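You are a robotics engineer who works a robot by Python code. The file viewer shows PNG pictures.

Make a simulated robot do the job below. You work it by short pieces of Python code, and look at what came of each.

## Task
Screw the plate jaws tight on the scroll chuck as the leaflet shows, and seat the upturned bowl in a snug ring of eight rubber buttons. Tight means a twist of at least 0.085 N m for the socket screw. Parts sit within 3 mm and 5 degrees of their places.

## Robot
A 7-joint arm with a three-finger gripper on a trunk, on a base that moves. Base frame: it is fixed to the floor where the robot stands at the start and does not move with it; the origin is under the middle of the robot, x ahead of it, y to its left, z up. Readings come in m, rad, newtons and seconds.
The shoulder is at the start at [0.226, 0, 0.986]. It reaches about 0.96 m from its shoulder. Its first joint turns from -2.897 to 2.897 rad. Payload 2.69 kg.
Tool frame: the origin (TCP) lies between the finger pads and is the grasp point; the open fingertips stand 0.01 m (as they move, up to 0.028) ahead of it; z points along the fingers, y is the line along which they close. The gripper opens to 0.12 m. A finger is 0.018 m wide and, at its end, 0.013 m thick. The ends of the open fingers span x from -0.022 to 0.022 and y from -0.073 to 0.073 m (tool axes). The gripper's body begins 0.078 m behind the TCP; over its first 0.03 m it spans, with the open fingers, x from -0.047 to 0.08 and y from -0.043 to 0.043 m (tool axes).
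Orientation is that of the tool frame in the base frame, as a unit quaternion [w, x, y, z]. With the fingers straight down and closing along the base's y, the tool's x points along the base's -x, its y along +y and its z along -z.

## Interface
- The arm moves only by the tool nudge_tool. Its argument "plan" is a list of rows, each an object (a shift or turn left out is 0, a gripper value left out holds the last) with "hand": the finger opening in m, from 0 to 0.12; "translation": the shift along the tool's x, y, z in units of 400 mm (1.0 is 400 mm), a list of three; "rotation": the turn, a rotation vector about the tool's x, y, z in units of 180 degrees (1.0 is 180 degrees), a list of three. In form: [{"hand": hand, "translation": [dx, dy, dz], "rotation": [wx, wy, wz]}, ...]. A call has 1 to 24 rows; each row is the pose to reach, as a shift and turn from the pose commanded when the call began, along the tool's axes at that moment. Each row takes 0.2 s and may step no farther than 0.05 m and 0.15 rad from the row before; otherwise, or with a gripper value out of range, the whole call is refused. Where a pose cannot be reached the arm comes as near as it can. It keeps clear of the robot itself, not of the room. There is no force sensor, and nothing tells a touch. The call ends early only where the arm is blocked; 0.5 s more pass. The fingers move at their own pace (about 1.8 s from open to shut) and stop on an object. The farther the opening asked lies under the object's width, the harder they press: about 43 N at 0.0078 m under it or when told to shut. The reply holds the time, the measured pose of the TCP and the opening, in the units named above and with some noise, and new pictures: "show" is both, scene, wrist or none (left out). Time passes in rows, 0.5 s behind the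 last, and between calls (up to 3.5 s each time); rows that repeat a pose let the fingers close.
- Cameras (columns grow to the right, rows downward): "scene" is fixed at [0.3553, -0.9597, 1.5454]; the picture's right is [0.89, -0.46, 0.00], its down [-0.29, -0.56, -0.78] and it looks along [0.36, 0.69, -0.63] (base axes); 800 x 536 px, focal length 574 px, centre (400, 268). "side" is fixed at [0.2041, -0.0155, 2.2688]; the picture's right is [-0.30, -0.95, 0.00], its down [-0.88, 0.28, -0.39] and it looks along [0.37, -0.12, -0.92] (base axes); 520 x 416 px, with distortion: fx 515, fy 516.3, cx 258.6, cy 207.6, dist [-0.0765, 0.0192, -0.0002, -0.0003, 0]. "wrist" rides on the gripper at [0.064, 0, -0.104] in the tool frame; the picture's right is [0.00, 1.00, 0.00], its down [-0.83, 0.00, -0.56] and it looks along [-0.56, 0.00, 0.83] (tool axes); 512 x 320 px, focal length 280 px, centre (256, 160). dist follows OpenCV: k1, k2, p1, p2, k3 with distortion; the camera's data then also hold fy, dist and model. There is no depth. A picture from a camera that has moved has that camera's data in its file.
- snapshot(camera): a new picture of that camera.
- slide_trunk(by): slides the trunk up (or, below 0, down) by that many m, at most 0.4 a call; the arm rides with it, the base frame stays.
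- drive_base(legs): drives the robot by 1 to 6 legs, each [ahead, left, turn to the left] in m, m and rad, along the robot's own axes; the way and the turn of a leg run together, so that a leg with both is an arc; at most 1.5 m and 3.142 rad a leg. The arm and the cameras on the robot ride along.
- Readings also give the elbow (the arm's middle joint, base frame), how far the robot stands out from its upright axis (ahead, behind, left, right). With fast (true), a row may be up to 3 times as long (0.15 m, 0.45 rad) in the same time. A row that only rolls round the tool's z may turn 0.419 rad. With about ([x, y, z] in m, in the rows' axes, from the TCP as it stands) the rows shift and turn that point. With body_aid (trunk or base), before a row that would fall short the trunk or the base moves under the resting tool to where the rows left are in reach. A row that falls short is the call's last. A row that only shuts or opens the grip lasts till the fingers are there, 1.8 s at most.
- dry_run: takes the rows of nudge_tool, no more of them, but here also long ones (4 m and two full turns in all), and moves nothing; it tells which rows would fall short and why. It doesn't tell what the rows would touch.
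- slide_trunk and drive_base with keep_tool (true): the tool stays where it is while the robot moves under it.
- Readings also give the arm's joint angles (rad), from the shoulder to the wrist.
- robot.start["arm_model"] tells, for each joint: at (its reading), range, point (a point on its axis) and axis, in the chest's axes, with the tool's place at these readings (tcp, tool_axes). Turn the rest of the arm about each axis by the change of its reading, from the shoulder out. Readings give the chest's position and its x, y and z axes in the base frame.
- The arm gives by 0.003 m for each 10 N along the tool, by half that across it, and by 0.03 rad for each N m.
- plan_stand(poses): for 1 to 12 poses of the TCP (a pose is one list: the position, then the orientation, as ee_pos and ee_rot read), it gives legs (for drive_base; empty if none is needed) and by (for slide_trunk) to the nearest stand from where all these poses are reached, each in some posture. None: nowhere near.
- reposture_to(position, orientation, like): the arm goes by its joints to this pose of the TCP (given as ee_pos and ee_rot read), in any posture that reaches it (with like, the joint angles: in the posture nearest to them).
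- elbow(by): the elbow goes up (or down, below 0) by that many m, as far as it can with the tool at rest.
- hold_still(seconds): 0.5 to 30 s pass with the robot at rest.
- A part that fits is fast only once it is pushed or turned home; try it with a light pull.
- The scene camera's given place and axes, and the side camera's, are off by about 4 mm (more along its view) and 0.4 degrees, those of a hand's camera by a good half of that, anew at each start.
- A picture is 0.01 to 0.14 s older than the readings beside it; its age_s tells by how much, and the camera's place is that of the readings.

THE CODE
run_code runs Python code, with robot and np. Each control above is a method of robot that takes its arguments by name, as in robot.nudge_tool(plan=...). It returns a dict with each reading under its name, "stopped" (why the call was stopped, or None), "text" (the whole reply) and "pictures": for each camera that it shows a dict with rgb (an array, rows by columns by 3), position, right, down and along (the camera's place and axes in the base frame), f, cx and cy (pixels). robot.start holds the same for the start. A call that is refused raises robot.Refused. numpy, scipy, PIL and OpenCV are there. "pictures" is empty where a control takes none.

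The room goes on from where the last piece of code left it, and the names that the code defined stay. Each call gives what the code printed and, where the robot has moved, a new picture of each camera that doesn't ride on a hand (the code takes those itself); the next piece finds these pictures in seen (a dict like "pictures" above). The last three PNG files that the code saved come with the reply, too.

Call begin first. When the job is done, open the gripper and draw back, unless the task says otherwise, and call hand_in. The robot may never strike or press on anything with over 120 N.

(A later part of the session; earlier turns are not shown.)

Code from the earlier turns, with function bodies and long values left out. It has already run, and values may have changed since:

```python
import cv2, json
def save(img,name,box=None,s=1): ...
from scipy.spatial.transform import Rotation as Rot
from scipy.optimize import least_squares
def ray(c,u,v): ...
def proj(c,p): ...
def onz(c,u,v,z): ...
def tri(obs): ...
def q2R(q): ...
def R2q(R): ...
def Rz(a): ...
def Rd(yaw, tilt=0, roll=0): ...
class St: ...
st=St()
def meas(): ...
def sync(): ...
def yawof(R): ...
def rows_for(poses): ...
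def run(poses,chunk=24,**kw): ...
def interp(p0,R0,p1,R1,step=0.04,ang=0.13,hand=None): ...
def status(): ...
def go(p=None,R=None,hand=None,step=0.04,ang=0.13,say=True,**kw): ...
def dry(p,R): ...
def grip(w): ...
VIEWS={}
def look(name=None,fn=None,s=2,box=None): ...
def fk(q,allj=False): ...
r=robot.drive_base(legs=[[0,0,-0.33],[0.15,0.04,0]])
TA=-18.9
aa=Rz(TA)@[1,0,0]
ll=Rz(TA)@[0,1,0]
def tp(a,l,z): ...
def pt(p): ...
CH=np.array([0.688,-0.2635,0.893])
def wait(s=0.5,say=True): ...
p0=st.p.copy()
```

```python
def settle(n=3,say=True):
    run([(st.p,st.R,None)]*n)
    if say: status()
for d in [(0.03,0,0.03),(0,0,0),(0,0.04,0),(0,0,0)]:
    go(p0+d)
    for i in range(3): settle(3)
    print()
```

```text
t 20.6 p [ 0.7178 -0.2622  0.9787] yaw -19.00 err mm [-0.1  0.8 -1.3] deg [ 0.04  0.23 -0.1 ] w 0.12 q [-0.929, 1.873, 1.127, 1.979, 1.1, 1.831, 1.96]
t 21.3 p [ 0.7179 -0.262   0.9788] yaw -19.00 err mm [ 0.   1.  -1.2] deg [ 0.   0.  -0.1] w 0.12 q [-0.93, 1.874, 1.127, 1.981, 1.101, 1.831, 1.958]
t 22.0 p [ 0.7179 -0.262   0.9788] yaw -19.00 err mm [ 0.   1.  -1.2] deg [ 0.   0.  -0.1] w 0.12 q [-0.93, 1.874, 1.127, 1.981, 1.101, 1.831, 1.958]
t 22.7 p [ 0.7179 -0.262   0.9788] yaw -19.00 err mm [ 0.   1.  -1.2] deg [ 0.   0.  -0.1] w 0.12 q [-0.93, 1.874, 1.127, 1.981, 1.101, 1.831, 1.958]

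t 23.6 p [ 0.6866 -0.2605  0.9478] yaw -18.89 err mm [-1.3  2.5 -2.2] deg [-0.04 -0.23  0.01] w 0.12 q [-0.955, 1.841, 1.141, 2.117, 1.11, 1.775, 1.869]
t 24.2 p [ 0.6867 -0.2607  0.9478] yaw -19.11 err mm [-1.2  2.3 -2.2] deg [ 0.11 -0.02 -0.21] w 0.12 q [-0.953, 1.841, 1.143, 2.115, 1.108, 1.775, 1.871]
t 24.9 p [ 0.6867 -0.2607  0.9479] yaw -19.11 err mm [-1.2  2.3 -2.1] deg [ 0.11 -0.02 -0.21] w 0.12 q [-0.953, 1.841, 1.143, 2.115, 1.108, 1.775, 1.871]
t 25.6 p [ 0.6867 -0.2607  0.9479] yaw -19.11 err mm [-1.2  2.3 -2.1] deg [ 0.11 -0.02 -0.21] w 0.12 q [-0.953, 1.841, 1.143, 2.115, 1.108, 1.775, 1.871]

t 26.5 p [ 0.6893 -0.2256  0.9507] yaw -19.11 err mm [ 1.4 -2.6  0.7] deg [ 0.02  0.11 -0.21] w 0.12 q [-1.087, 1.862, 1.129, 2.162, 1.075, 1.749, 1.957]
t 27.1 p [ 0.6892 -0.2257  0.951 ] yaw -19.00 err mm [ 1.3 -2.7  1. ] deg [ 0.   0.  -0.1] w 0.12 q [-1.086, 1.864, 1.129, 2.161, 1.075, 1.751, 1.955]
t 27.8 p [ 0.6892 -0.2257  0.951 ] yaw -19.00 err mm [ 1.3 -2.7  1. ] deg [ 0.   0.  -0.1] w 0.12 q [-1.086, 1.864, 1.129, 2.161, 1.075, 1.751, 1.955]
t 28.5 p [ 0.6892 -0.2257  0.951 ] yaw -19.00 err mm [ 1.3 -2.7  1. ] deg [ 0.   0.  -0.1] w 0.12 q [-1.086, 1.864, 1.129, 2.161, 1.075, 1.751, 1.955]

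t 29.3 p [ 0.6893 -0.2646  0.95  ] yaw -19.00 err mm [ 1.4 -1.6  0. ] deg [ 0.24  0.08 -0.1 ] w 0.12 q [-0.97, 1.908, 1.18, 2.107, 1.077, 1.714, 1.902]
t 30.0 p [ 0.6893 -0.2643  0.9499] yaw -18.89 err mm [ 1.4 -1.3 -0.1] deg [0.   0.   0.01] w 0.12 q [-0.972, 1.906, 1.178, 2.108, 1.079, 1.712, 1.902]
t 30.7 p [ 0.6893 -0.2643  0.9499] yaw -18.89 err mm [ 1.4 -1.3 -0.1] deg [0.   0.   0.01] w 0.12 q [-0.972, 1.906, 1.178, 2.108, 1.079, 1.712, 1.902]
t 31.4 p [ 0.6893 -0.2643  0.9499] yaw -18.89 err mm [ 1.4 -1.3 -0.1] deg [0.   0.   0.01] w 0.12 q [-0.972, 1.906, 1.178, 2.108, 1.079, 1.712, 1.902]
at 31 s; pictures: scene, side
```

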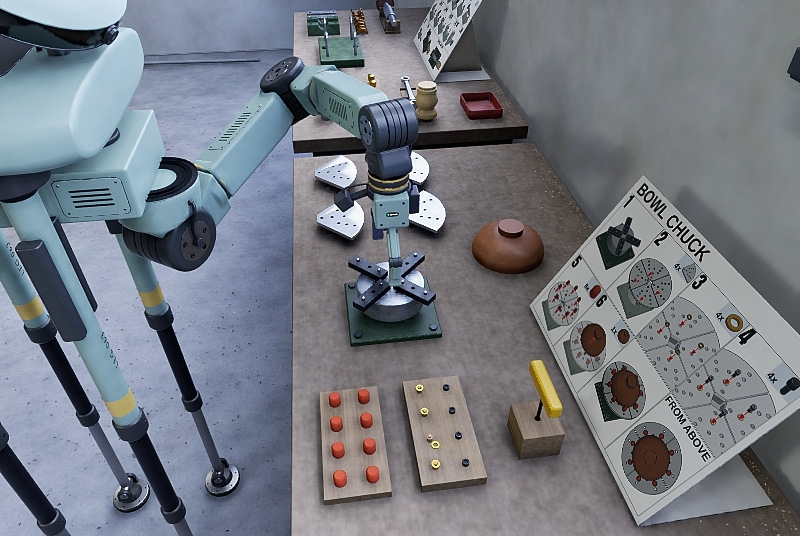

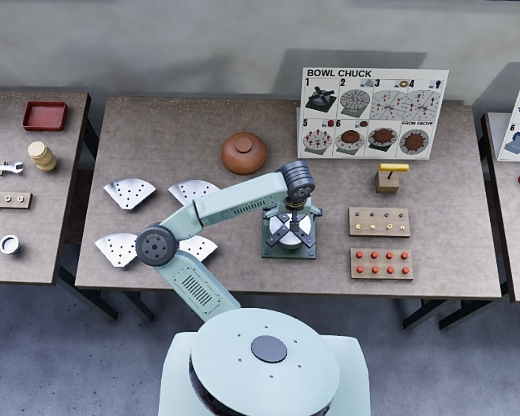

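```python
def chk():
    q=np.array(st.r['joint angles']); p,R=fk(q); C=np.array(st.r['chest axes']).T
    return C@p+np.array(st.r['chest position'])-np.array(st.r['ee_pos'])
cal=[]
def calview(p,R):
    go(p,R,say=False); wait(0.5); n='k%d'%len(cal); look(n); cal.append(n); print('   ',st.r['chest position'],st.r['elbow'],chk())
def back(yaw,d,z,side=0): # TCP placed so that the chuck is in the middle of the picture
    R=Rd(yaw); return np.array([CH[0],CH[1],z])+R[:,0]*d+R[:,1]*side
calview(back(TA,0.02,0.95),Rd(TA))
calview(back(TA,0.05,1.0),Rd(TA))
calview(back(TA,0.0,0.93),Rd(TA))
calview(back(TA-45,0.02,0.95),Rd(TA-45))
calview(back(TA+45,0.02,0.95),Rd(TA+45))
calview(back(TA+90,0.02,0.95),Rd(TA+90))
calview(back(TA+90,0.05,1.0),Rd(TA+90))
calview(back(TA+135,0.02,0.95),Rd(TA+135))
calview(back(TA+180,0.02,0.95),Rd(TA+180))
calview(back(TA+180,0.0,0.93),Rd(TA+180))
calview(back(TA+225,0.02,0.95),Rd(TA+225))
calview(back(TA+270,0.02,0.95),Rd(TA+270))
def sheet(names,fn,cols=3,s=1):
    ims=[VIEWS[n]['rgb'] if isinstance(n,str) else n for n in names]
    h,w=ims[0].shape[:2]
    rows=(len(ims)+cols-1)//cols
    S=np.zeros((rows*h,cols*w,3),np.uint8)
    for i,im in enumerate(ims): S[i//cols*h:i//cols*h+h,i%cols*w:i%cols*w+w]=im
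    save(S,fn,None,s)
sheet(cal,'a.png')
```

```text
t 32.6 p [ 0.6685 -0.2578  0.9489] yaw -18.89 err mm [-0.6 -0.8 -1.1] deg [0.   0.   0.01] w 0.12 q [-1.0, 1.906, 1.145, 2.171, 1.052, 1.707, 1.862]
    [0.2735, -0.0543, 0.9869] [0.65, 0.0951, 1.1184] [-0.0014 -0.0018  0.0011]
t 33.9 p [ 0.6421 -0.2477  1.0007] yaw -18.89 err mm [ 1.4 -0.4  0.7] deg [0.   0.   0.01] w 0.12 q [-1.03, 1.955, 1.004, 2.157, 0.927, 1.78, 1.831]
    [0.2736, -0.0543, 0.9869] [0.6407, 0.1028, 1.1397] [-0.001  -0.0007 -0.0013]
t 35.5 p [ 0.6895 -0.261   0.9305] yaw -18.89 err mm [1.5 2.5 0.5] deg [0.   0.   0.01] w 0.12 q [-0.983, 1.878, 1.211, 2.142, 1.117, 1.691, 1.899]
    [0.2752, -0.0524, 0.9868] [0.6582, 0.0964, 1.1054] [ 0.0007  0.0001 -0.0002]
t 37.9 p [ 0.679  -0.2439  0.9508] yaw -63.60 err mm [-0.2  1.6  0.8] deg [-0.22 -0.13  0.3 ] w 0.12 q [-0.997, 1.81, 1.107, 2.159, 1.107, 1.801, 2.649]
    [0.2751, -0.0524, 0.9864] [0.6637, 0.1034, 1.086] [ 0.0024 -0.0003 -0.0009]
t 41.4 p [ 0.6716 -0.272   0.9504] yaw 26.24 err mm [1.6 0.3 0.4] deg [0.22 0.05 0.14] w 0.12 q [-0.981, 1.979, 1.189, 2.135, 1.023, 1.651, 1.098]
    [0.2737, -0.0524, 0.9849] [0.6489, 0.0867, 1.1421] [-0.0005  0.0005 -0.    ]
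t 43.6 p [ 0.6831 -0.2833  0.9508] yaw 71.29 err mm [ 1.6 -0.9  0.8] deg [-0.11  0.35  0.19] w 0.12 q [-0.93, 1.951, 1.208, 2.091, 1.056, 1.672, 0.307]
    [0.2748, -0.0536, 0.9862] [0.6602, 0.0735, 1.131] [ 0.0001 -0.0014 -0.0011]
t 44.9 p [ 0.6715 -0.311   1.0008] yaw 71.19 err mm [-0.3 -0.2  0.8] deg [-0.11  0.35  0.1 ] w 0.12 q [-0.846, 2.032, 1.148, 1.983, 0.97, 1.73, 0.281]
    [0.2748, -0.0536, 0.9862] [0.6595, 0.042, 1.1598] [ 0.0002 -0.0009 -0.0002]
t 47.3 p [ 0.6989 -0.2811  0.9491] yaw 116.24 err mm [ 2.1  0.4 -0.9] deg [-0.07  0.32  0.14] w 0.12 q [-0.941, 1.976, 1.237, 2.051, 1.054, 1.655, -0.422]
    [0.2743, -0.0514, 0.9849] [0.6538, 0.0739, 1.1394] [-0.0002  0.0005  0.0008]
t 49.7 p [ 0.7064 -0.2696  0.9491] yaw 161.11 err mm [-0.5  0.4 -0.9] deg [0.06 0.34 0.01] w 0.12 q [-0.979, 1.984, 1.246, 2.049, 1.052, 1.646, -1.162]
    [0.2745, -0.0518, 0.9858] [0.6463, 0.0835, 1.1377] [0.0008 0.0007 0.0004]
t 50.8 p [ 0.6891 -0.2637  0.9304] yaw 161.11 err mm [ 1.1 -0.2  0.4] deg [0.06 0.34 0.01] w 0.12 q [-0.983, 1.899, 1.222, 2.136, 1.103, 1.674, -1.239]
    [0.2747, -0.0525, 0.9858] [0.6551, 0.0952, 1.1155] [ 0.0003  0.0007 -0.0006]
t 53.2 p [ 0.7069 -0.2554  0.9499] yaw -153.87 err mm [ 0.9 -0.7 -0.1] deg [0.06 0.25 0.03] w 0.12 q [-1.019, 1.962, 1.222, 2.07, 1.059, 1.663, -1.932]
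    [0.2747, -0.0525, 0.9856] [0.6433, 0.0981, 1.1349] [0.0007 0.     0.    ]
t 55.5 p [ 0.6949 -0.2444  0.9498] yaw -108.80 err mm [ 0.4  0.2 -0.2] deg [ 0.07 -0.09  0.1 ] w 0.12 q [-1.066, 1.984, 1.204, 2.114, 1.03, 1.646, -2.719]
    [0.2739, -0.0532, 0.9851] [0.6318, 0.1053, 1.1413] [-0.0001 -0.0012  0.0007]
at 55 s; pictures: scene, side, a.png
```

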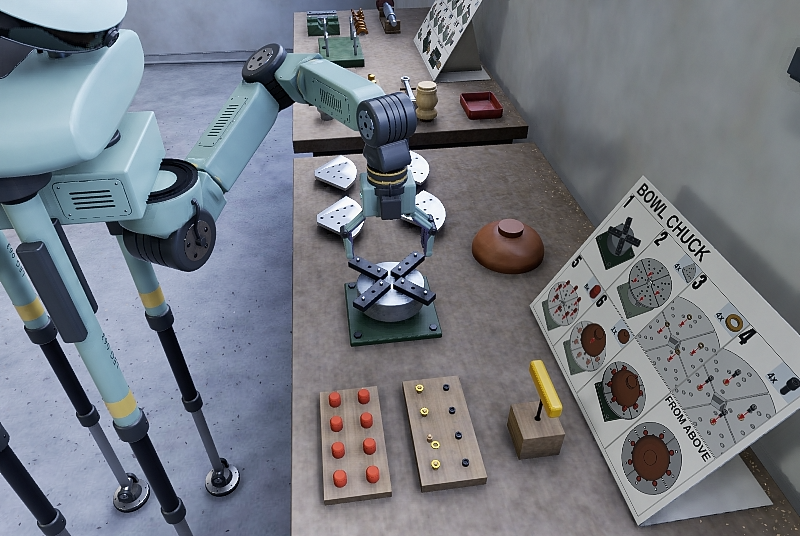

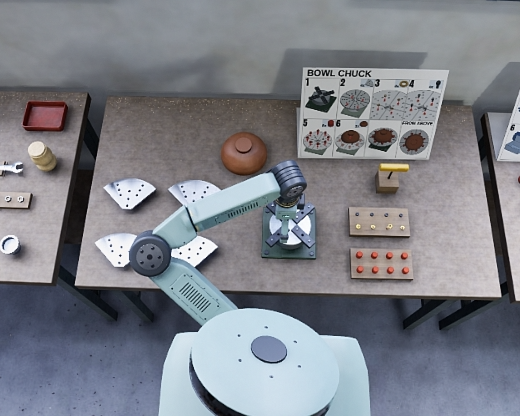

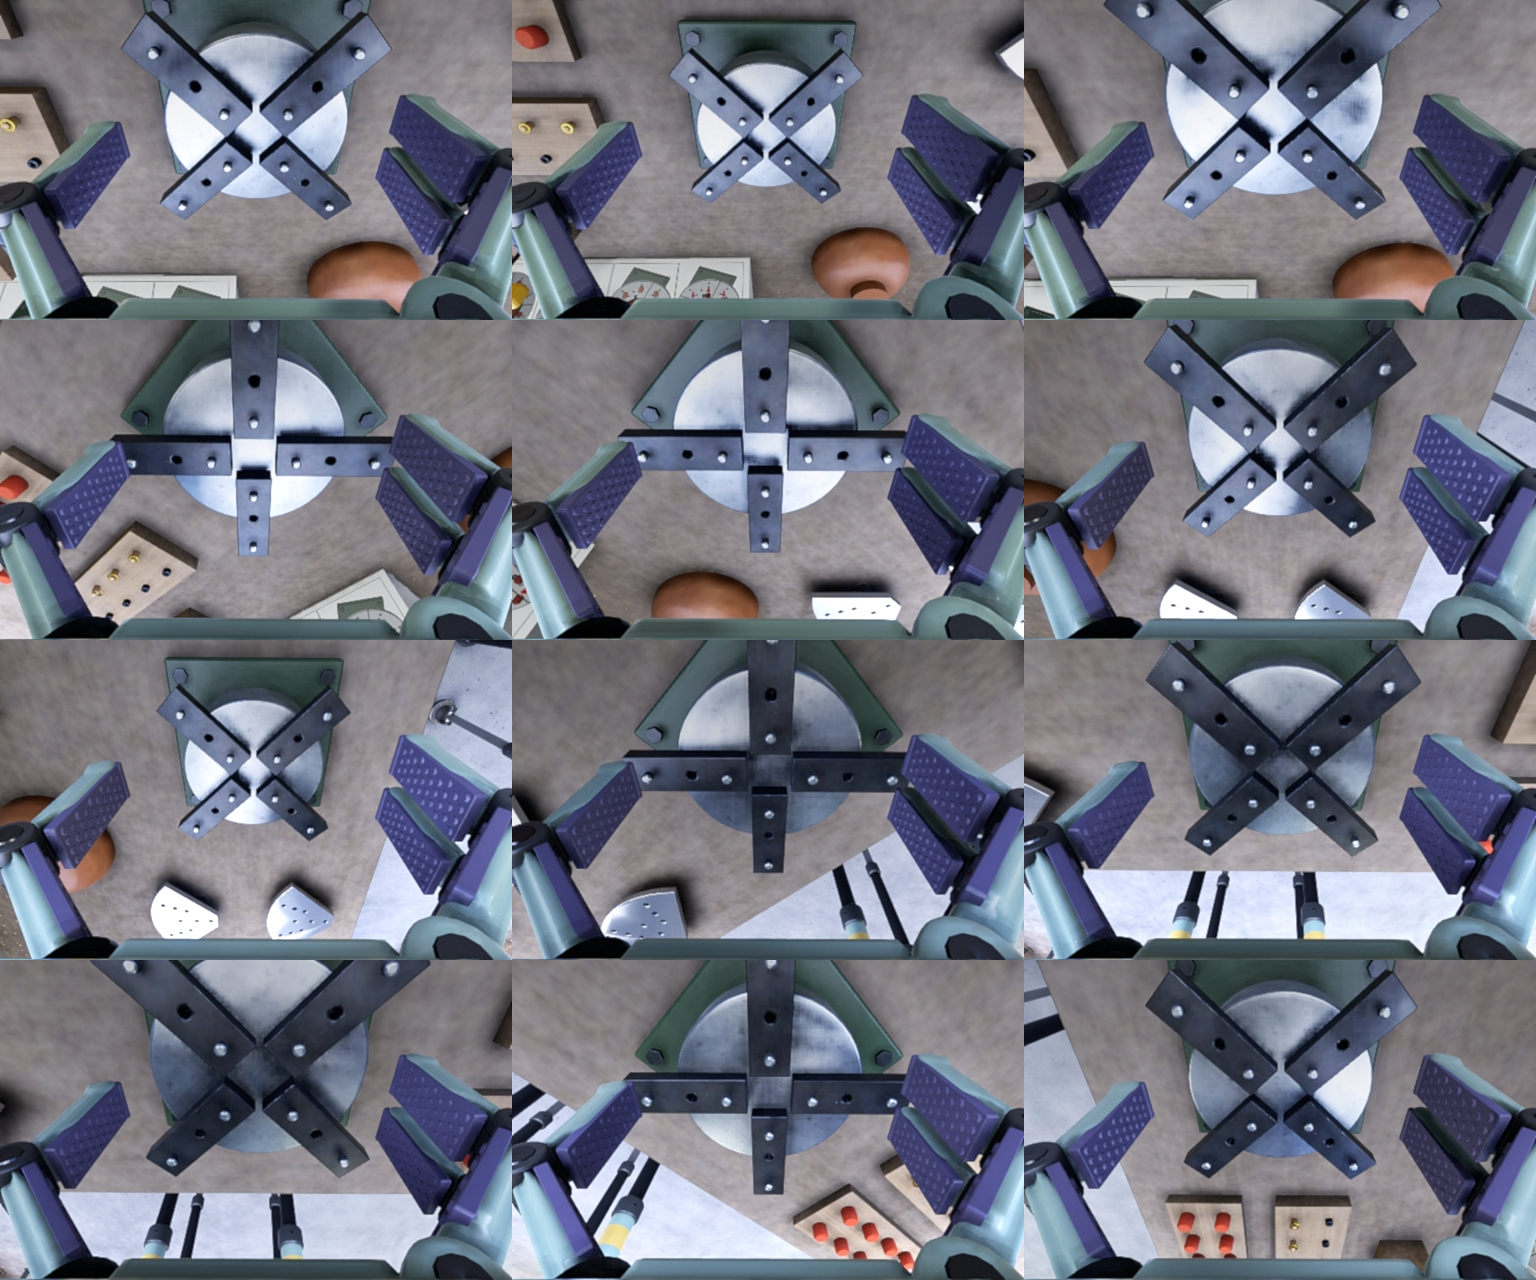

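```python
from scipy import ndimage as ndi
print(tri([(VIEWS['k0'],195,86),(VIEWS['k8'],1330-1024,818-640),(VIEWS['k1'],721-512,101)]))
print(tri([(VIEWS['k0'],317,87),(VIEWS['k8'],1232-1024,818-640),(VIEWS['k1'],813-512,101)]))
print(tri([(VIEWS['k0'],207,182),(VIEWS['k8'],1344-1024,719-640),(VIEWS['k1'],730-512,171)]))
print(tri([(VIEWS['k0'],304,183),(VIEWS['k8'],1220-1024,719-640),(VIEWS['k1'],803-512,172)]))
print('pins');print(tri([(VIEWS['k0'],153,52),(VIEWS['k8'],1356-1024,845-640)]));print(tri([(VIEWS['k0'],224,116),(VIEWS['k8'],1312-1024,804-640)]))
save(VIEWS['k2']['rgb'],'a.png',(120,0,400,230),4)
```

```text
(array([ 0.6457, -0.2869,  0.9015]), [array([2.3, 0.2]), array([2. , 0.3]), array([ 0.1, -0.3])])
(array([ 0.6677, -0.2229,  0.9015]), [array([ 2.8, -0.3]), array([ 0.1, -0.2]), array([-2. ,  0.2])])
(array([ 0.7096, -0.3084,  0.9   ]), [array([ 2.3, -1.1]), array([0.2, 0.2]), array([-1.6,  0.9])])
(array([ 0.7313, -0.2455,  0.9009]), [array([ 1.7, -0.9]), array([ 2.5, -0.1]), array([0.1, 0.9])])
pins
(array([ 0.6214, -0.2981,  0.9071]), [array([ 0.7, -0.1]), array([0.5, 0.1])])
(array([ 0.665 , -0.278 ,  0.9068]), [array([ 0.7, -0. ]), array([0.6, 0. ])])
at 55 s; pictures: a.png
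```

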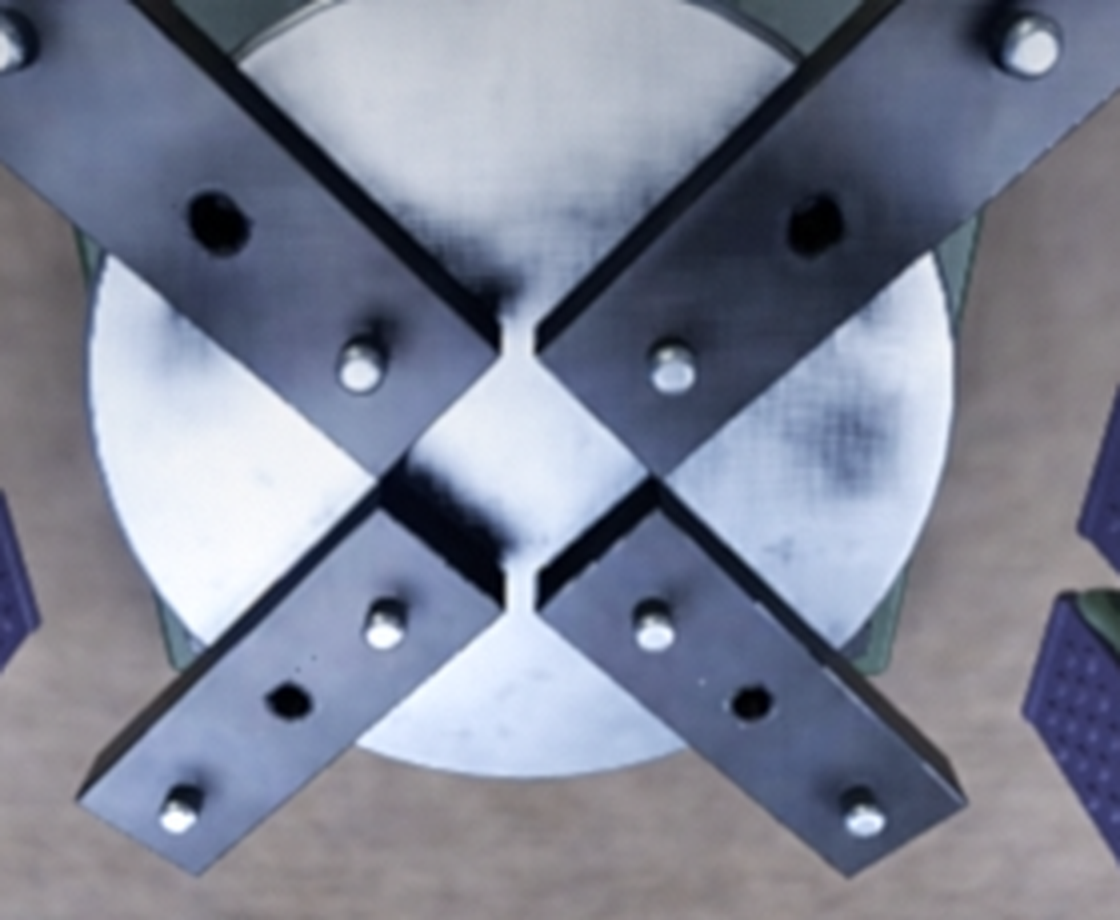

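```python
def camR(c):
    M=np.stack([c['right'],c['down'],c['along']],1); U,_,Vt=np.linalg.svd(M); return U@Vt
Rg=Rot.from_matrix([VIEWS[n]['tR'].T@camR(VIEWS[n]) for n in cal]).mean().as_matrix()
tg=np.mean([(camR(VIEWS[n])@Rg.T).T@(VIEWS[n]['position']-VIEWS[n]['tp']) for n in cal],0)
print(Rg,tg)
def gray(c): return c['rgb'].astype(float).mean(2)
def blob(c,uv,rad,dark=True,it=3,frac=0.5,g=None):
    g=gray(c) if g is None else g
    if not dark: g=255-g
    u,v=uv; H,W=g.shape
    for k in range(it):
        if not(rad<u<W-rad and rad<v<H-rad): return None
        n=int(np.ceil(rad)); ss=4
        xs=np.arange(-n*ss,n*ss+1)/ss; X,Y=np.meshgrid(xs,xs)
        Z=ndi.map_coordinates(g,[v+Y-0.5,u+X-0.5],order=1,mode='nearest'); D=np.hypot(X,Y)
        bg=np.median(Z[(D<=rad)&(D>rad*0.8)]); inn=D<rad*0.7; fg=Z[inn].min()
        M=(Z<fg+(bg-fg)*frac)&(D<=rad); lab,nl=ndi.label(M)
        i=np.argmin(np.where(inn,Z,1e9)); M=lab==lab.flat[i]
        u+=X[M].mean(); v+=Y[M].mean()
    return np.array([u,v,np.sqrt(M.sum()/np.pi)/ss,bg-fg])
def chuckpts(cx,cy,z,ang,rh,r1,r2,hp):
    P=[]
    for k in range(4):
        d=Rz(ang+90*k)[:,0]; c=np.array([cx,cy,z])
        P+= [c+d*rh,c+d*r1+[0,0,hp],c+d*r2+[0,0,hp]]
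    return np.array(P)
x0=[0.6885,-0.2657,0.901,TA+45,0.0475,0.0265,0.0745,0.006]
OBS=[]
for n in cal:
    c=VIEWS[n]; PP=chuckpts(*x0); uv=proj(c,PP)
    for j in range(12):
        dist=(PP[j]-c['position'])@c['along']
        b=blob(c,uv[j],0.0062*c['f']/dist,dark=(j%3==0),frac=0.5 if j%3==0 else 0.35)
        if b is not None and 135<b[0]<375: OBS.append((n,j,b))
def fixcam(c,d):
    R=camR(c); R2=R@Rot.from_rotvec(d[3:6]).as_matrix()
    o=dict(c); o.update(position=c['position']+R@d[:3],right=R2[:,0],down=R2[:,1],along=R2[:,2]); 
    if len(d)>6: o['f']=c['f']*(1+d[6])
    return o
def res(x):
    PP=chuckpts(*x[:8]); cs={n:fixcam(VIEWS[n],x[8:]) for n in cal}
    return np.concatenate([proj(cs[n],PP[j])-b[:2] for n,j,b in OBS])
s=least_squares(res,x0+[0]*6,loss='soft_l1',f_scale=0.5,x_scale=[1e-3]*3+[0.3]+[1e-3]*10); print(s.x, np.sqrt(np.mean(s.fun**2)))
E=s.fun.reshape(-1,2)
for n in cal:
    m=[i for i,o in enumerate(OBS) if o[0]==n]; print(n,len(m),E[m].mean(0),E[m].std(0))
c=fixcam(VIEWS['k0'],s.x[8:]); Rt=camR(VIEWS['k0'])@Rg.T
print('mount',tg+Rg@s.x[8:11],Rt.T@c['along'],Rt.T@c['right'])
```

```text
[[ 0.0044 -0.831  -0.5563]
 [ 1.      0.0036  0.0025]
 [-0.0001 -0.5563  0.831 ]] [ 0.0639 -0.0001 -0.1028]
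[ 0.6889 -0.2656  1.0426 26.8117  0.0486  0.0262  0.0747  0.0054 -0.0002  0.0799 -0.1202  0.0072  0.0022 -0.0129] 1.0171888842348489
k0 12 [2.4444 0.2171] [0.3627 0.2695]
k1 12 [0.1488 0.0297] [0.1453 0.4839]
k2 10 [-0.2446 -0.1307] [0.3406 0.3318]
k3 9 [ 1.2865 -0.0597] [0.1996 0.2775]
k4 9 [ 0.5042 -1.2284] [0.2321 0.2627]
k5 12 [-0.2798  0.1281] [0.2894 0.3719]
k6 12 [-0.8149 -0.6021] [0.2168 0.3402]
k7 9 [-1.2225 -1.0775] [0.4079 0.5784]
k8 12 [0.3099 1.6431] [0.3466 0.8733]
k9 10 [-0.3689 -0.1831] [0.4874 0.7253]
k10 10 [0.7627 1.3553] [0.7727 0.7617]
k11 12 [-1.0825  0.1951] [0.4035 0.2073]
mount [ 0.0644 -0.0004 -0.2471] [-0.5503  0.0046  0.835 ] [0.0163 0.9999 0.0052]
at 55 s; pictures: none, as the robot has not moved
```

```python
for n in cal:
    c=VIEWS[n]; Rt=camR(c)@Rg.T
    print(n,Rt.T@(c['position']-c['tp'])*1e3,(c['position']-c['tp']-Rt@tg)*1e3,np.degrees(Rot.from_matrix(Rt@c['tR'].T).as_rotvec()))
def res2(x,mode):
    PP=chuckpts(*x[:8]); cs={}
    for n in cal:
        c=dict(VIEWS[n]); Rt=camR(c)@Rg.T
        if mode==1: c['position']=c['tp']+Rt@tg
        cs[n]=fixcam(c,x[8:])
    return np.concatenate([proj(cs[n],PP[j])-b[:2] for n,j,b in OBS]+[[(Rg@x[8:11])[2]*1e3]])
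for mode in (0,1):
    s=least_squares(res2,x0+[0]*6,args=(mode,),loss='soft_l1',f_scale=0.5,x_scale=[1e-3]*3+[0.3]+[1e-3]*10); print(s.x, np.sqrt(np.mean(s.fun**2)))
    E=s.fun[:-1].reshape(-1,2)
    for n in cal:
        m=[i for i,o in enumerate(OBS) if o[0]==n]; print(n,len(m),E[m].mean(0),E[m].std(0))
```

```text
k0 [  64.5537   -2.7326 -103.9558] [-1.5164 -2.2446  1.1804] [-0.0418 -0.0392 -0.1048]
k1 [  64.3259   -0.9643 -101.0528] [-0.725  -0.648  -1.7229] [ 0.0187  0.0381 -0.0215]
k2 [  64.1295   -1.2662 -102.1156] [-0.6357 -0.9978 -0.6605] [-0.0059 -0.0127 -0.0269]
k3 [  62.2735   -0.4591 -101.5241] [ 0.3954 -1.5674 -1.2496] [ 0.1736 -0.0298 -0.0952]
k4 [  64.0249   -0.5421 -103.4919] [ 0.031  -0.4609  0.7146] [-0.0618 -0.0623 -0.1837]
k5 [  65.1124    0.8183 -102.1787] [-1.2923 -0.8936 -0.5933] [ 0.1632 -0.1287 -0.0229]
k6 [  63.8963    0.7205 -103.692 ] [-0.8041  0.2268  0.9182] [ 0.0629 -0.1792  0.0725]
k7 [  63.788     2.1984 -104.3222] [-2.0937 -0.9737  1.5556] [ 0.0759 -0.0561  0.1895]
k8 [  64.3328    0.1786 -103.2906] [ 0.3626 -0.4348  0.5129] [-0.0494 -0.069   0.006 ]
k9 [  63.2738    0.6309 -102.8598] [-0.7871 -0.5213  0.0864] [-0.0933 -0.1733  0.1075]
k10 [  63.3707   -0.6803 -101.4941] [-0.6826  0.2913 -1.2813] [-0.2166 -0.1323  0.0064]
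k11 [  63.1343    0.7038 -103.3345] [ 0.5456 -0.9427  0.5586] [-0.031   0.0153  0.0739]
[ 0.6887 -0.2657  0.8987 26.6391  0.0485  0.0262  0.0747  0.0054 -0.0004 -0.0007 -0.0005  0.0055  0.0019 -0.01  ] 1.0516363167443255
k0 12 [ 2.7505 -0.003 ] [0.3447 0.2834]
k1 12 [0.2814 0.0156] [0.1556 0.4499]
k2 10 [-0.0895 -0.1368] [0.2903 0.3179]
k3 9 [ 0.816  -0.3209] [0.2144 0.2848]
k4 9 [ 0.3475 -1.5622] [0.186  0.2757]
k5 12 [-0.5956  0.2756] [0.3002 0.3444]
k6 12 [-0.7974 -0.3832] [0.1902 0.2841]
k7 9 [-1.5371 -1.2016] [0.4239 0.5683]
k8 12 [0.4697 1.1494] [0.2539 0.8814]
k9 10 [-0.2888 -0.1948] [0.4292 0.7445]
k10 10 [0.6318 1.2177] [0.7996 0.7557]
k11 12 [-1.2976  0.7675] [0.4187 0.2256]
[ 0.6894 -0.265   0.8982 27.4102  0.0488  0.0264  0.0749  0.0052 -0.0008 -0.0013 -0.0008  0.0036  0.0052 -0.0239] 0.7874395454443166
k0 12 [-0.2352  0.3607] [0.2361 0.4978]
k1 12 [ 0.0745 -1.2719] [0.2023 0.4093]
k2 10 [-0.3411 -0.5438] [0.5835 0.5673]
k3 9 [1.5782 0.3177] [0.2459 0.5878]
k4 9 [ 0.0899 -0.1247] [0.1394 0.287 ]
k5 12 [ 0.2352 -0.8617] [0.2243 0.4885]
k6 12 [-0.5296  0.7612] [0.2519 0.3508]
k7 9 [0.6806 0.4556] [0.4926 0.5989]
k8 12 [-0.3906  0.0937] [0.3001 0.8828]
k9 10 [-0.1738  0.1805] [0.4923 0.6584]
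k10 10 [-0.6735 -0.538 ] [0.6798 0.6448]
k11 12 [0.71   0.9757] [0.4748 0.2421]
at 55 s; pictures: none, as the robot has not moved
```

```python
cmds=[(back(TA+y,d,z),Rd(TA+y)) for y,d,z in [(0,.02,.95),(0,.05,1.),(0,0,.93),(-45,.02,.95),(45,.02,.95),(90,.02,.95),(90,.05,1.),(135,.02,.95),(180,.02,.95),(180,0,.93),(225,.02,.95),(270,.02,.95)]]
for n,(p,R) in zip(cal,cmds): VIEWS[n]['cp']=p; VIEWS[n]['cR']=R
def res2(x,mode):
    PP=chuckpts(*x[:8]); cs={}
    for n in cal:
        c=dict(VIEWS[n]); Rt=camR(c)@Rg.T
        if mode==2: c['position']=c['cp']+Rt@tg
        if mode==3:
            Rt=c['cR']; c['position']=c['cp']+Rt@tg; M=Rt@Rg; c.update(right=M[:,0],down=M[:,1],along=M[:,2])
        cs[n]=fixcam(c,x[8:])
    return np.concatenate([proj(cs[n],PP[j])-b[:2] for n,j,b in OBS]+[[(Rg@x[8:11])[2]*1e3]])
for mode in (2,3):
    s=least_squares(res2,x0+[0]*6,args=(mode,),loss='soft_l1',f_scale=0.5,x_scale=[1e-3]*3+[0.3]+[1e-3]*10); print(s.x, np.sqrt(np.mean(s.fun**2)))
    E=s.fun[:-1].reshape(-1,2)
    for n in cal:
        m=[i for i,o in enumerate(OBS) if o[0]==n]; print(n,len(m),E[m].mean(0),E[m].std(0))
```

```text
[ 0.6885 -0.2651  0.9013 26.1378  0.048   0.0259  0.0741  0.0049 -0.0006 -0.0008 -0.0006 -0.0014  0.0019 -0.0012] 1.3788736094498926
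k0 12 [-2.2549 -1.8658] [0.4517 0.6749]
k1 12 [-0.0875 -0.2574] [0.1976 0.2929]
k2 10 [3.8973 0.0803] [0.6259 0.3762]
k3 9 [ 1.3197 -1.2662] [0.2979 0.3678]
k4 9 [-0.0678  1.4869] [0.1457 0.5027]
k5 12 [-1.3311 -1.119 ] [0.7401 0.4921]
k6 12 [0.934  0.4419] [0.4614 0.2513]
k7 9 [-1.168  -0.4641] [0.4536 0.4426]
k8 12 [-0.0896  1.7432] [0.3259 0.9184]
k9 10 [-0.0901  0.2899] [0.1709 0.7936]
k10 10 [0.5526 0.1222] [0.7439 0.7257]
k11 12 [0.0675 1.1238] [0.3895 0.3303]
[ 0.6886 -0.2651  0.9009 26.118   0.048   0.0259  0.0741  0.005  -0.0008 -0.0008 -0.0006 -0.0005  0.0032 -0.0015] 1.3935894147094636
k0 12 [-2.4204 -1.7564] [0.3232 0.6802]
k1 12 [-0.2263 -0.2784] [0.2362 0.3033]
k2 10 [3.862  0.1021] [0.7267 0.3973]
k3 9 [ 1.6288 -1.1317] [0.2421 0.386 ]
k4 9 [-0.0704  1.6591] [0.1736 0.4661]
k5 12 [-1.142  -1.1226] [0.7035 0.474 ]
k6 12 [1.1504 0.2864] [0.4381 0.2325]
k7 9 [-0.8856 -0.3478] [0.519  0.4691]
k8 12 [-0.1913  2.0039] [0.365  0.8434]
k9 10 [-0.1779  0.245 ] [0.1752 0.8071]
k10 10 [0.5646 0.2196] [0.7548 0.6703]
k11 12 [0.2164 0.8997] [0.3217 0.35  ]
at 55 s; pictures: none, as the robot has not moved
```

```python
_look=look
def look(name=None,fn=None,s=2,box=None):
    c=_look(name,fn,s,box); c['cp']=st.p.copy(); c['cR']=st.R.copy(); return c
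CH=np.array([0.6888,-0.2652,0.900])
def aimed(R,dist,target=CH,v=-0.15):
    d=Rg@np.array([0,v,1.]); d/=np.linalg.norm(d)
    return target-R@(tg+d*dist)
go(back(TA+180,0.02,0.97),Rd(TA+180),say=False)
for yaw,tilt,roll in [(TA+180,25,0),(TA+180,-15,0),(TA+90,25,0),(TA+90,0,20),(TA+90,0,-20),(TA+90,-15,0),(TA,25,0),(TA,0,20),(TA,0,-20),(TA,-10,0)]:
    R=Rd(yaw,tilt,roll); p=aimed(R,0.21)
    t=dry(p,R); print(yaw,tilt,roll,p,t[:90])
    if t.startswith('every') and p[2]>0.95: calview(p,R)
sheet(cal[12:],'a.png')
```

```text
161.1 25 0 [ 0.6762 -0.2606  0.9899] every row is in reach
t 60.2 p [ 0.6776 -0.2616  0.9895] yaw 161.36 err mm [ 1.4 -1.  -0.4] deg [0.01 0.05 0.26] w 0.12 q [-1.077, 1.897, 0.929, 2.368, 1.314, 1.677, -1.407]
    [0.2749, -0.0531, 0.9858] [0.6338, 0.1234, 1.1224] [-0.0001  0.0011  0.0006]
161.1 -15 0 [ 0.7338 -0.2803  0.9775] every row is in reach
t 62.3 p [ 0.734  -0.2805  0.9767] yaw 161.08 err mm [ 0.2 -0.2 -0.8] deg [-0.07 -0.08 -0.02] w 0.12 q [-0.792, 1.913, 1.285, 1.724, 0.946, 1.913, -1.089]
    [0.2749, -0.0531, 0.9855] [0.6855, 0.0328, 1.1139] [ 0.0007 -0.0004  0.0006]
71.1 25 0 [ 0.6934 -0.2526  0.9899] every row is in reach
t 65.7 p [ 0.6949 -0.2544  0.9896] yaw 71.25 err mm [ 1.5 -1.8 -0.3] deg [-0.27 -0.03  0.15] w 0.12 q [-1.063, 1.56, 0.927, 2.079, 1.04, 1.726, 0.387]
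    [0.275, -0.0531, 0.9856] [0.6563, 0.1329, 1.0021] [0.0007 0.0009 0.001 ]
71.1 0 20 [ 0.6525 -0.28    0.982 ] every row is in reach
t 67.7 p [ 0.6521 -0.2811  0.9809] yaw 71.19 err mm [-0.4 -1.1 -1.1] deg [-0.11  0.2   0.03] w 0.12 q [-0.963, 1.897, 0.955, 2.342, 1.253, 1.719, 0.084]
    [0.275, -0.0531, 0.9856] [0.6564, 0.0917, 1.1212] [ 0.0015 -0.0002  0.0004]
71.1 0 -20 [ 0.7089 -0.2993  0.9818] every row is in reach
t 69.7 p [ 0.7101 -0.2982  0.9802] yaw 70.96 err mm [ 1.2  1.1 -1.6] deg [-0.23 -0.15 -0.08] w 0.12 q [-0.723, 1.883, 1.279, 1.703, 0.883, 1.955, 0.4]
    [0.2747, -0.0524, 0.986] [0.6945, 0.0129, 1.1057] [ 0.0012  0.0004 -0.0001]
71.1 -15 0 [ 0.6737 -0.3102  0.9775] every row is in reach
t 71.4 p [ 0.6758 -0.3103  0.9777] yaw 71.37 err mm [ 2.1 -0.1  0.2] deg [0.08 0.06 0.27] w 0.12 q [-0.684, 2.061, 1.276, 1.963, 1.059, 1.883, 0.204]
    [0.2748, -0.0524, 0.986] [0.6735, -0.0096, 1.1677] [ 0.0008 -0.0001 -0.0013]
-18.9 25 0 [ 0.7014 -0.2698  0.9899] every row is in reach
t 74.8 p [ 0.7026 -0.2694  0.991 ] yaw -18.71 err mm [1.2 0.4 1.1] deg [-0.17 -0.17  0.19] w 0.12 q [-0.785, 1.909, 1.288, 1.709, 0.785, 1.991, 1.997]
    [0.2737, -0.0523, 0.9858] [0.6838, 0.0307, 1.1124] [-0.0012 -0.      0.0001]
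-18.9 0 20 [ 0.674  -0.2289  0.982 ] every row is in reach
t 76.9 p [ 0.6738 -0.2295  0.982 ] yaw -18.97 err mm [-0.2 -0.6  0. ] deg [ 0.11 -0.31  0.02] w 0.12 q [-1.203, 1.71, 0.991, 2.159, 0.949, 1.642, 2.012]
    [0.2746, -0.0523, 0.9844] [0.6191, 0.1654, 1.0534] [ 0.0002  0.001  -0.0004]
-18.9 0 -20 [ 0.6547 -0.2853  0.9818] every row is in reach
t 79.1 p [ 0.6563 -0.2849  0.9812] yaw -18.52 err mm [ 1.6  0.4 -0.6] deg [ 0.01 -0.34  0.26] w 0.12 q [-0.717, 2.112, 1.255, 2.039, 1.011, 1.922, 1.735]
    [0.2738, -0.0522, 0.9846] [0.6623, 0.0003, 1.1816] [-0.0017 -0.     -0.0005]
-18.9 -10 0 [ 0.6504 -0.2524  0.9813] every row is in reach
t 80.7 p [ 0.6513 -0.2508  0.9817] yaw -18.48 err mm [0.9 1.6 0.4] deg [0.13 0.09 0.42] w 0.12 q [-1.037, 1.897, 0.969, 2.274, 1.096, 1.747, 1.759]
    [0.2738, -0.0522, 0.9846] [0.645, 0.11, 1.1218] [-0.0015  0.0005 -0.0012]
at 81 s; pictures: scene, side, a.png
```

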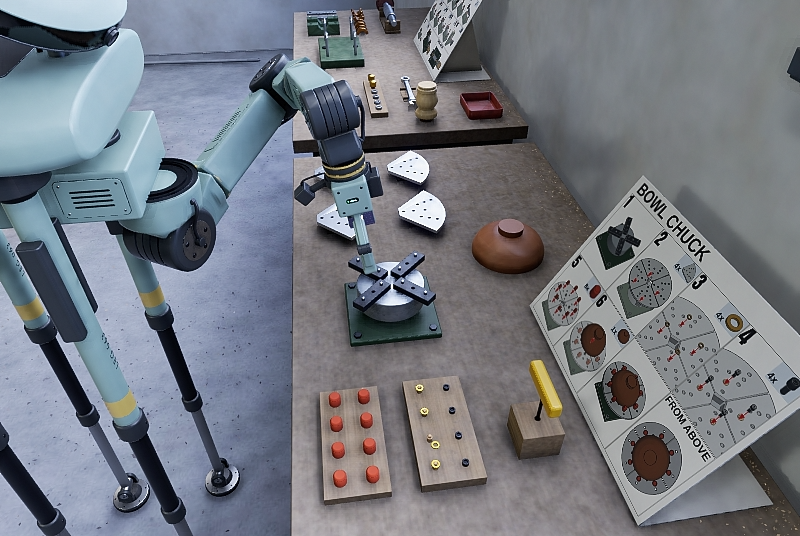

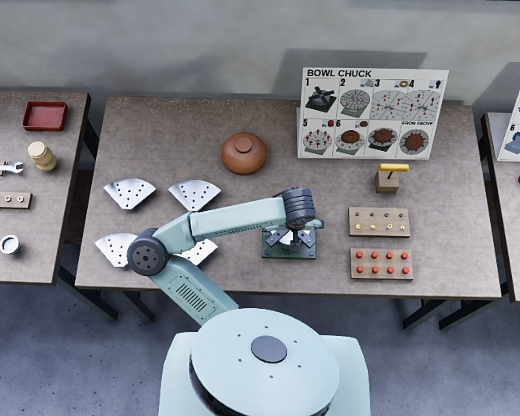

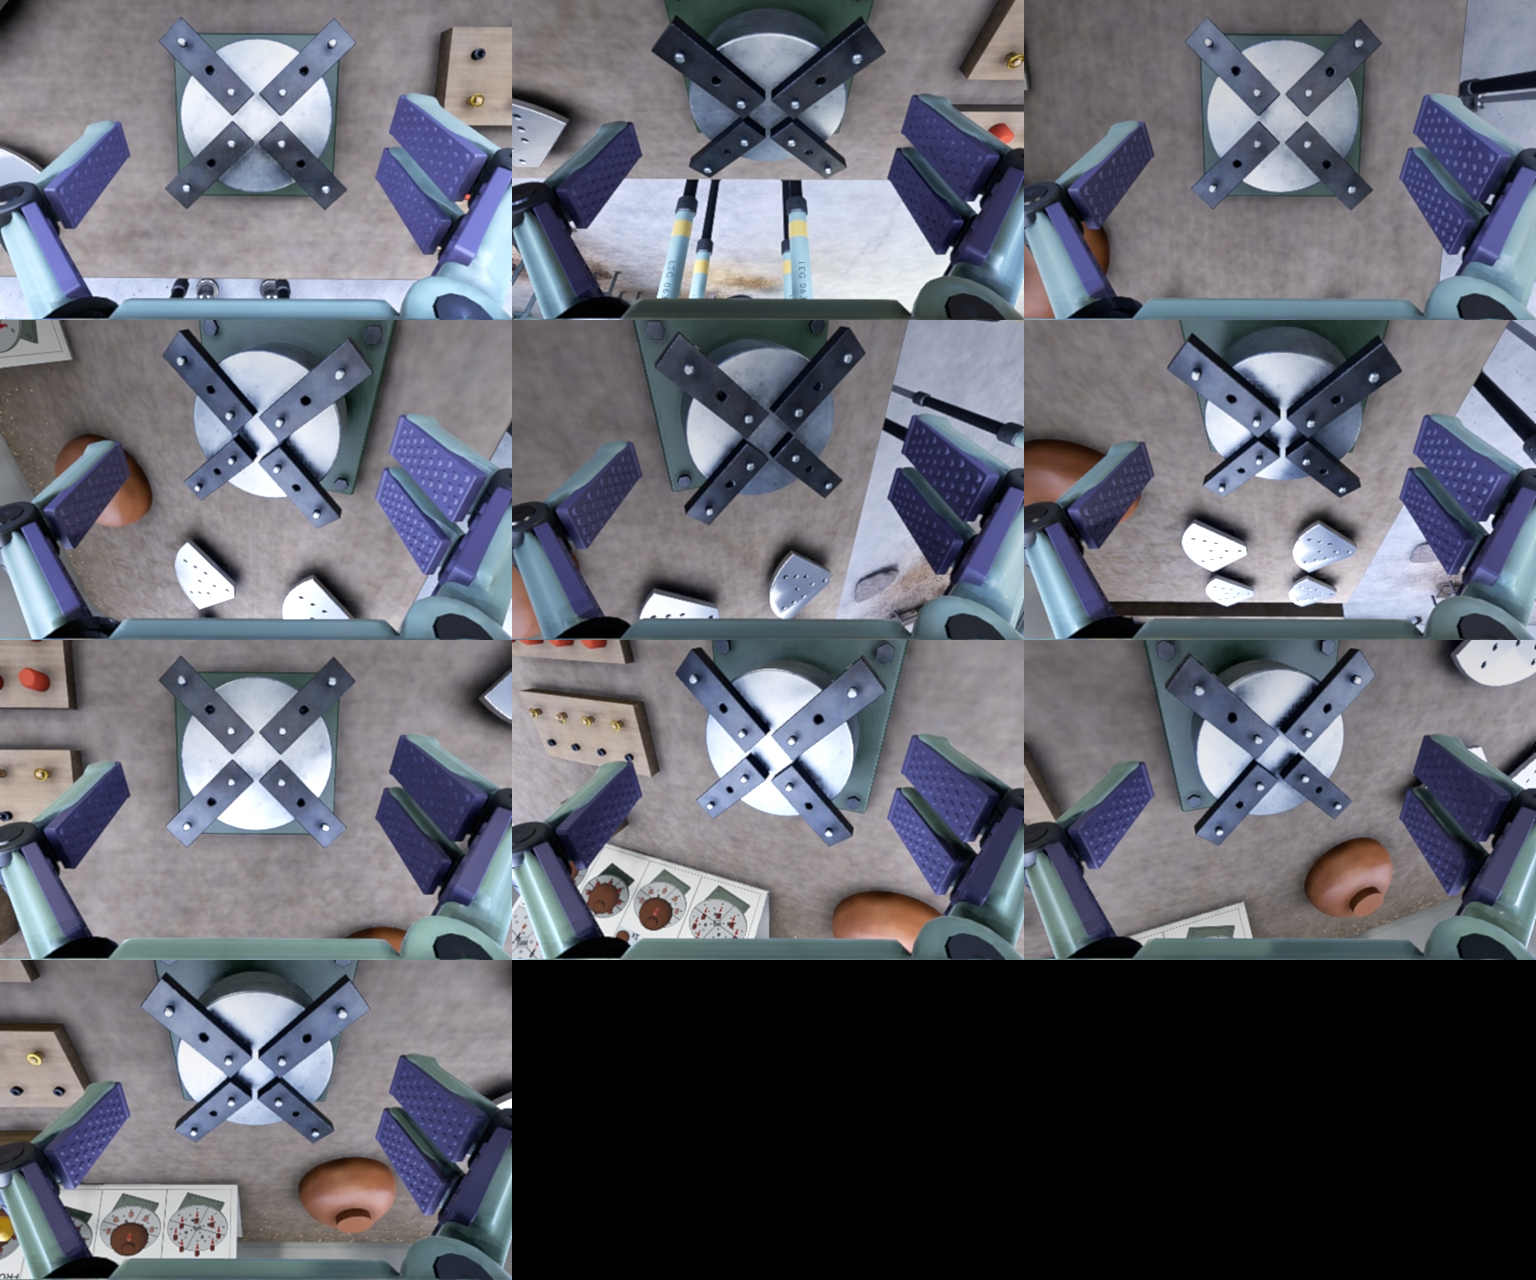

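```python
x0=[0.6888,-0.2652,0.900,26.1,0.048,0.026,0.074,0.005]
MT,MR=tg.copy(),Rg.copy()
def toolpose(c):
    Rt=Rot.from_matrix([camR(c)@Rg.T,c['tR']]).mean().as_matrix()
    p=0.75*c['tp']+0.25*(c['position']-Rt@tg)
    return p,Rt
def mkcam(p,Rt,c=None,mt=None,mr=None):
    mt=MT if mt is None else mt; mr=MR if mr is None else mr
    M=Rt@mr; o=dict(position=p+Rt@mt,right=M[:,0],down=M[:,1],along=M[:,2],f=280.5,cx=256.,cy=160.,p=p,R=Rt)
    if c is not None: o['rgb']=c['rgb']
    return o
OBS=[]
for n in cal:
    c=mkcam(*toolpose(VIEWS[n]),VIEWS[n]); PP=chuckpts(*x0); uv=proj(c,PP)
    for j in range(12):
        dist=(PP[j]-c['position'])@c['along']
        b=blob(c,uv[j],0.0062*c['f']/dist,dark=(j%3==0),frac=0.5)
        if b is not None and 135<b[0]<375: OBS.append((n,j,b))
TPS={n:toolpose(VIEWS[n]) for n in cal}
IDX={n:[i for i,o in enumerate(OBS) if o[0]==n] for n in cal}
JJ=np.array([o[1] for o in OBS]); UV=np.array([o[2][:2] for o in OBS])
def res3(x):
    PP=chuckpts(*x[:8]); mt=tg+x[8:11]; mr=Rot.from_rotvec(x[11:14]).as_matrix()@Rg; out=[]
    for i,n in enumerate(cal):
        d=x[14+6*i:20+6*i]; p,R=TPS[n]
        c=mkcam(p+d[:3],Rot.from_rotvec(d[3:]).as_matrix()@R,None,mt,mr)
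        w=np.where(JJ[IDX[n]]%3==0,1/0.25,1/0.5)[:,None]
        out+= [((proj(c,PP[JJ[IDX[n]]])-UV[IDX[n]])*w).ravel(),d[:3]/0.0005,d[3:]/0.002]
    out+=[x[8:11]/0.002,x[11:14]/0.003]
    return np.concatenate(out)
s=least_squares(res3,x0+[0]*(6+6*len(cal)),loss='soft_l1',f_scale=1.5,x_scale='jac')
cov=np.linalg.inv(s.jac.T@s.jac); print(s.x[:14]); print(np.sqrt(np.diag(cov))[:14]); print(np.sqrt(np.mean(s.fun**2)))
print(s.x[14:].reshape(-1,6)*1e3)
MT=tg+s.x[8:11]; MR=Rot.from_rotvec(s.x[11:14]).as_matrix()@Rg; XC=s.x[:8].copy(); print(MT,MR)
```

```text
[ 0.6891 -0.2652  0.9024 26.0985  0.0478  0.0258  0.0735  0.0054  0.0002 -0.0002 -0.001   0.0016  0.0013 -0.0005]
[0.0001 0.0001 0.0006 0.1485 0.0002 0.0001 0.0004 0.0001 0.0005 0.0003 0.001  0.0011 0.001  0.0026]
0.5905806197094368
[[-0.0087  0.3213  0.7284  0.3244 -0.9304 -0.3891]
 [-0.3207  0.4506 -0.8151  1.0792  0.1775 -0.938 ]
 [-0.2308 -0.4081 -0.2392  0.2063 -0.4541 -0.8898]
 [ 1.0176 -0.0516 -0.3452  1.2961 -0.4366 -0.5286]
 [-0.1762  0.0198 -0.2143 -0.8615 -0.0213  0.3646]
 [-0.0905 -0.1663 -0.0929  0.0019  0.85    0.251 ]
 [ 0.3219  0.2937  0.1098  0.4553 -0.0263 -0.123 ]
 [ 0.0465 -0.4346  0.3819  0.1773 -0.1897  1.0668]
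 [ 0.2278 -0.0931  0.3674  0.8585 -0.6889  1.7653]
 [ 0.127   0.0957 -0.3414  1.2759 -0.9376  1.9114]
 [ 0.3332 -0.165   0.026  -0.0204 -1.1973 -1.8549]
 [ 0.148  -0.7146  0.1299 -0.7086  1.032  -0.5169]
 [-0.4212  0.3884  0.2619  0.6737  0.6978 -0.2858]
 [-0.0921 -0.1735  0.2604  0.582  -0.1834 -0.1914]
 [-0.2392  0.7242  0.2036  0.911   0.4573  0.6062]
 [ 1.1605  0.1697  0.2707 -0.2051 -0.809  -0.0845]
 [ 0.0641  0.4401  0.5168  0.4741  0.3231  0.596 ]
 [ 0.2031  0.0396 -0.2485 -0.7316  0.9778  0.1392]
 [-0.4067 -0.0393 -0.3884 -0.0374  0.5773 -0.7925]
 [-0.0835 -0.0253 -0.011   0.1169  0.2184  1.0735]
 [-0.6248 -0.1386 -0.1383 -0.6817  0.275  -0.0163]
 [-0.2487 -0.5271 -0.4647 -0.0097 -0.4125 -0.7806]]
[ 0.064  -0.0003 -0.1038] [[ 0.0049 -0.8317 -0.5552]
 [ 1.      0.005   0.0015]
 [ 0.0015 -0.5552  0.8317]]
at 81 s; pictures: none, as the robot has not moved
```

```python
def cam(c): return mkcam(*toolpose(c),c)
def rect(c,org,ex,ey,w,h,res):
    X,Y=np.meshgrid((np.arange(int(w/res))+0.5)*res,(np.arange(int(h/res))+0.5)*res)
    Pw=np.asarray(org)+X[...,None]*ex+Y[...,None]*ey
    uv=proj(c,Pw.reshape(-1,3)).reshape(X.shape+(2,)).astype(np.float32)-0.5
    return cv2.remap(c['rgb'],uv[...,0],uv[...,1],cv2.INTER_CUBIC)
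go(tp(0.75,-0.05,1.05),Rd(TA,-10),say=False)
for i,(l) in enumerate([-0.16,-0.34]):
    R=Rd(TA,-15); p=tp(0.93,l,1.04); t=dry(p,R); print(t)
    if t.startswith('every'):
        go(p,R); wait(say=False); c=look('leaf%d'%i); save(np.ascontiguousarray(c['rgb'][::-1,::-1]),'ab'[i]+'.png',None,3)
```

```text
every row is in reach
t 83.4 p [ 0.8301 -0.4521  1.0426] yaw -18.43 err mm [2.1 0.5 2.6] deg [0.27 0.29 0.47] w 0.12 q [-0.386, 2.033, 1.351, 1.353, 1.377, 1.74, 2.105]
every row is in reach
t 85.3 p [ 0.7704 -0.6236  1.0415] yaw -18.52 err mm [ 0.7 -0.7  1.5] deg [0.38 0.15 0.38] w 0.12 q [0.19, 2.026, 1.541, 0.838, 1.473, 1.772, 2.105]
at 86 s; pictures: scene, side, a.png, b.png
```

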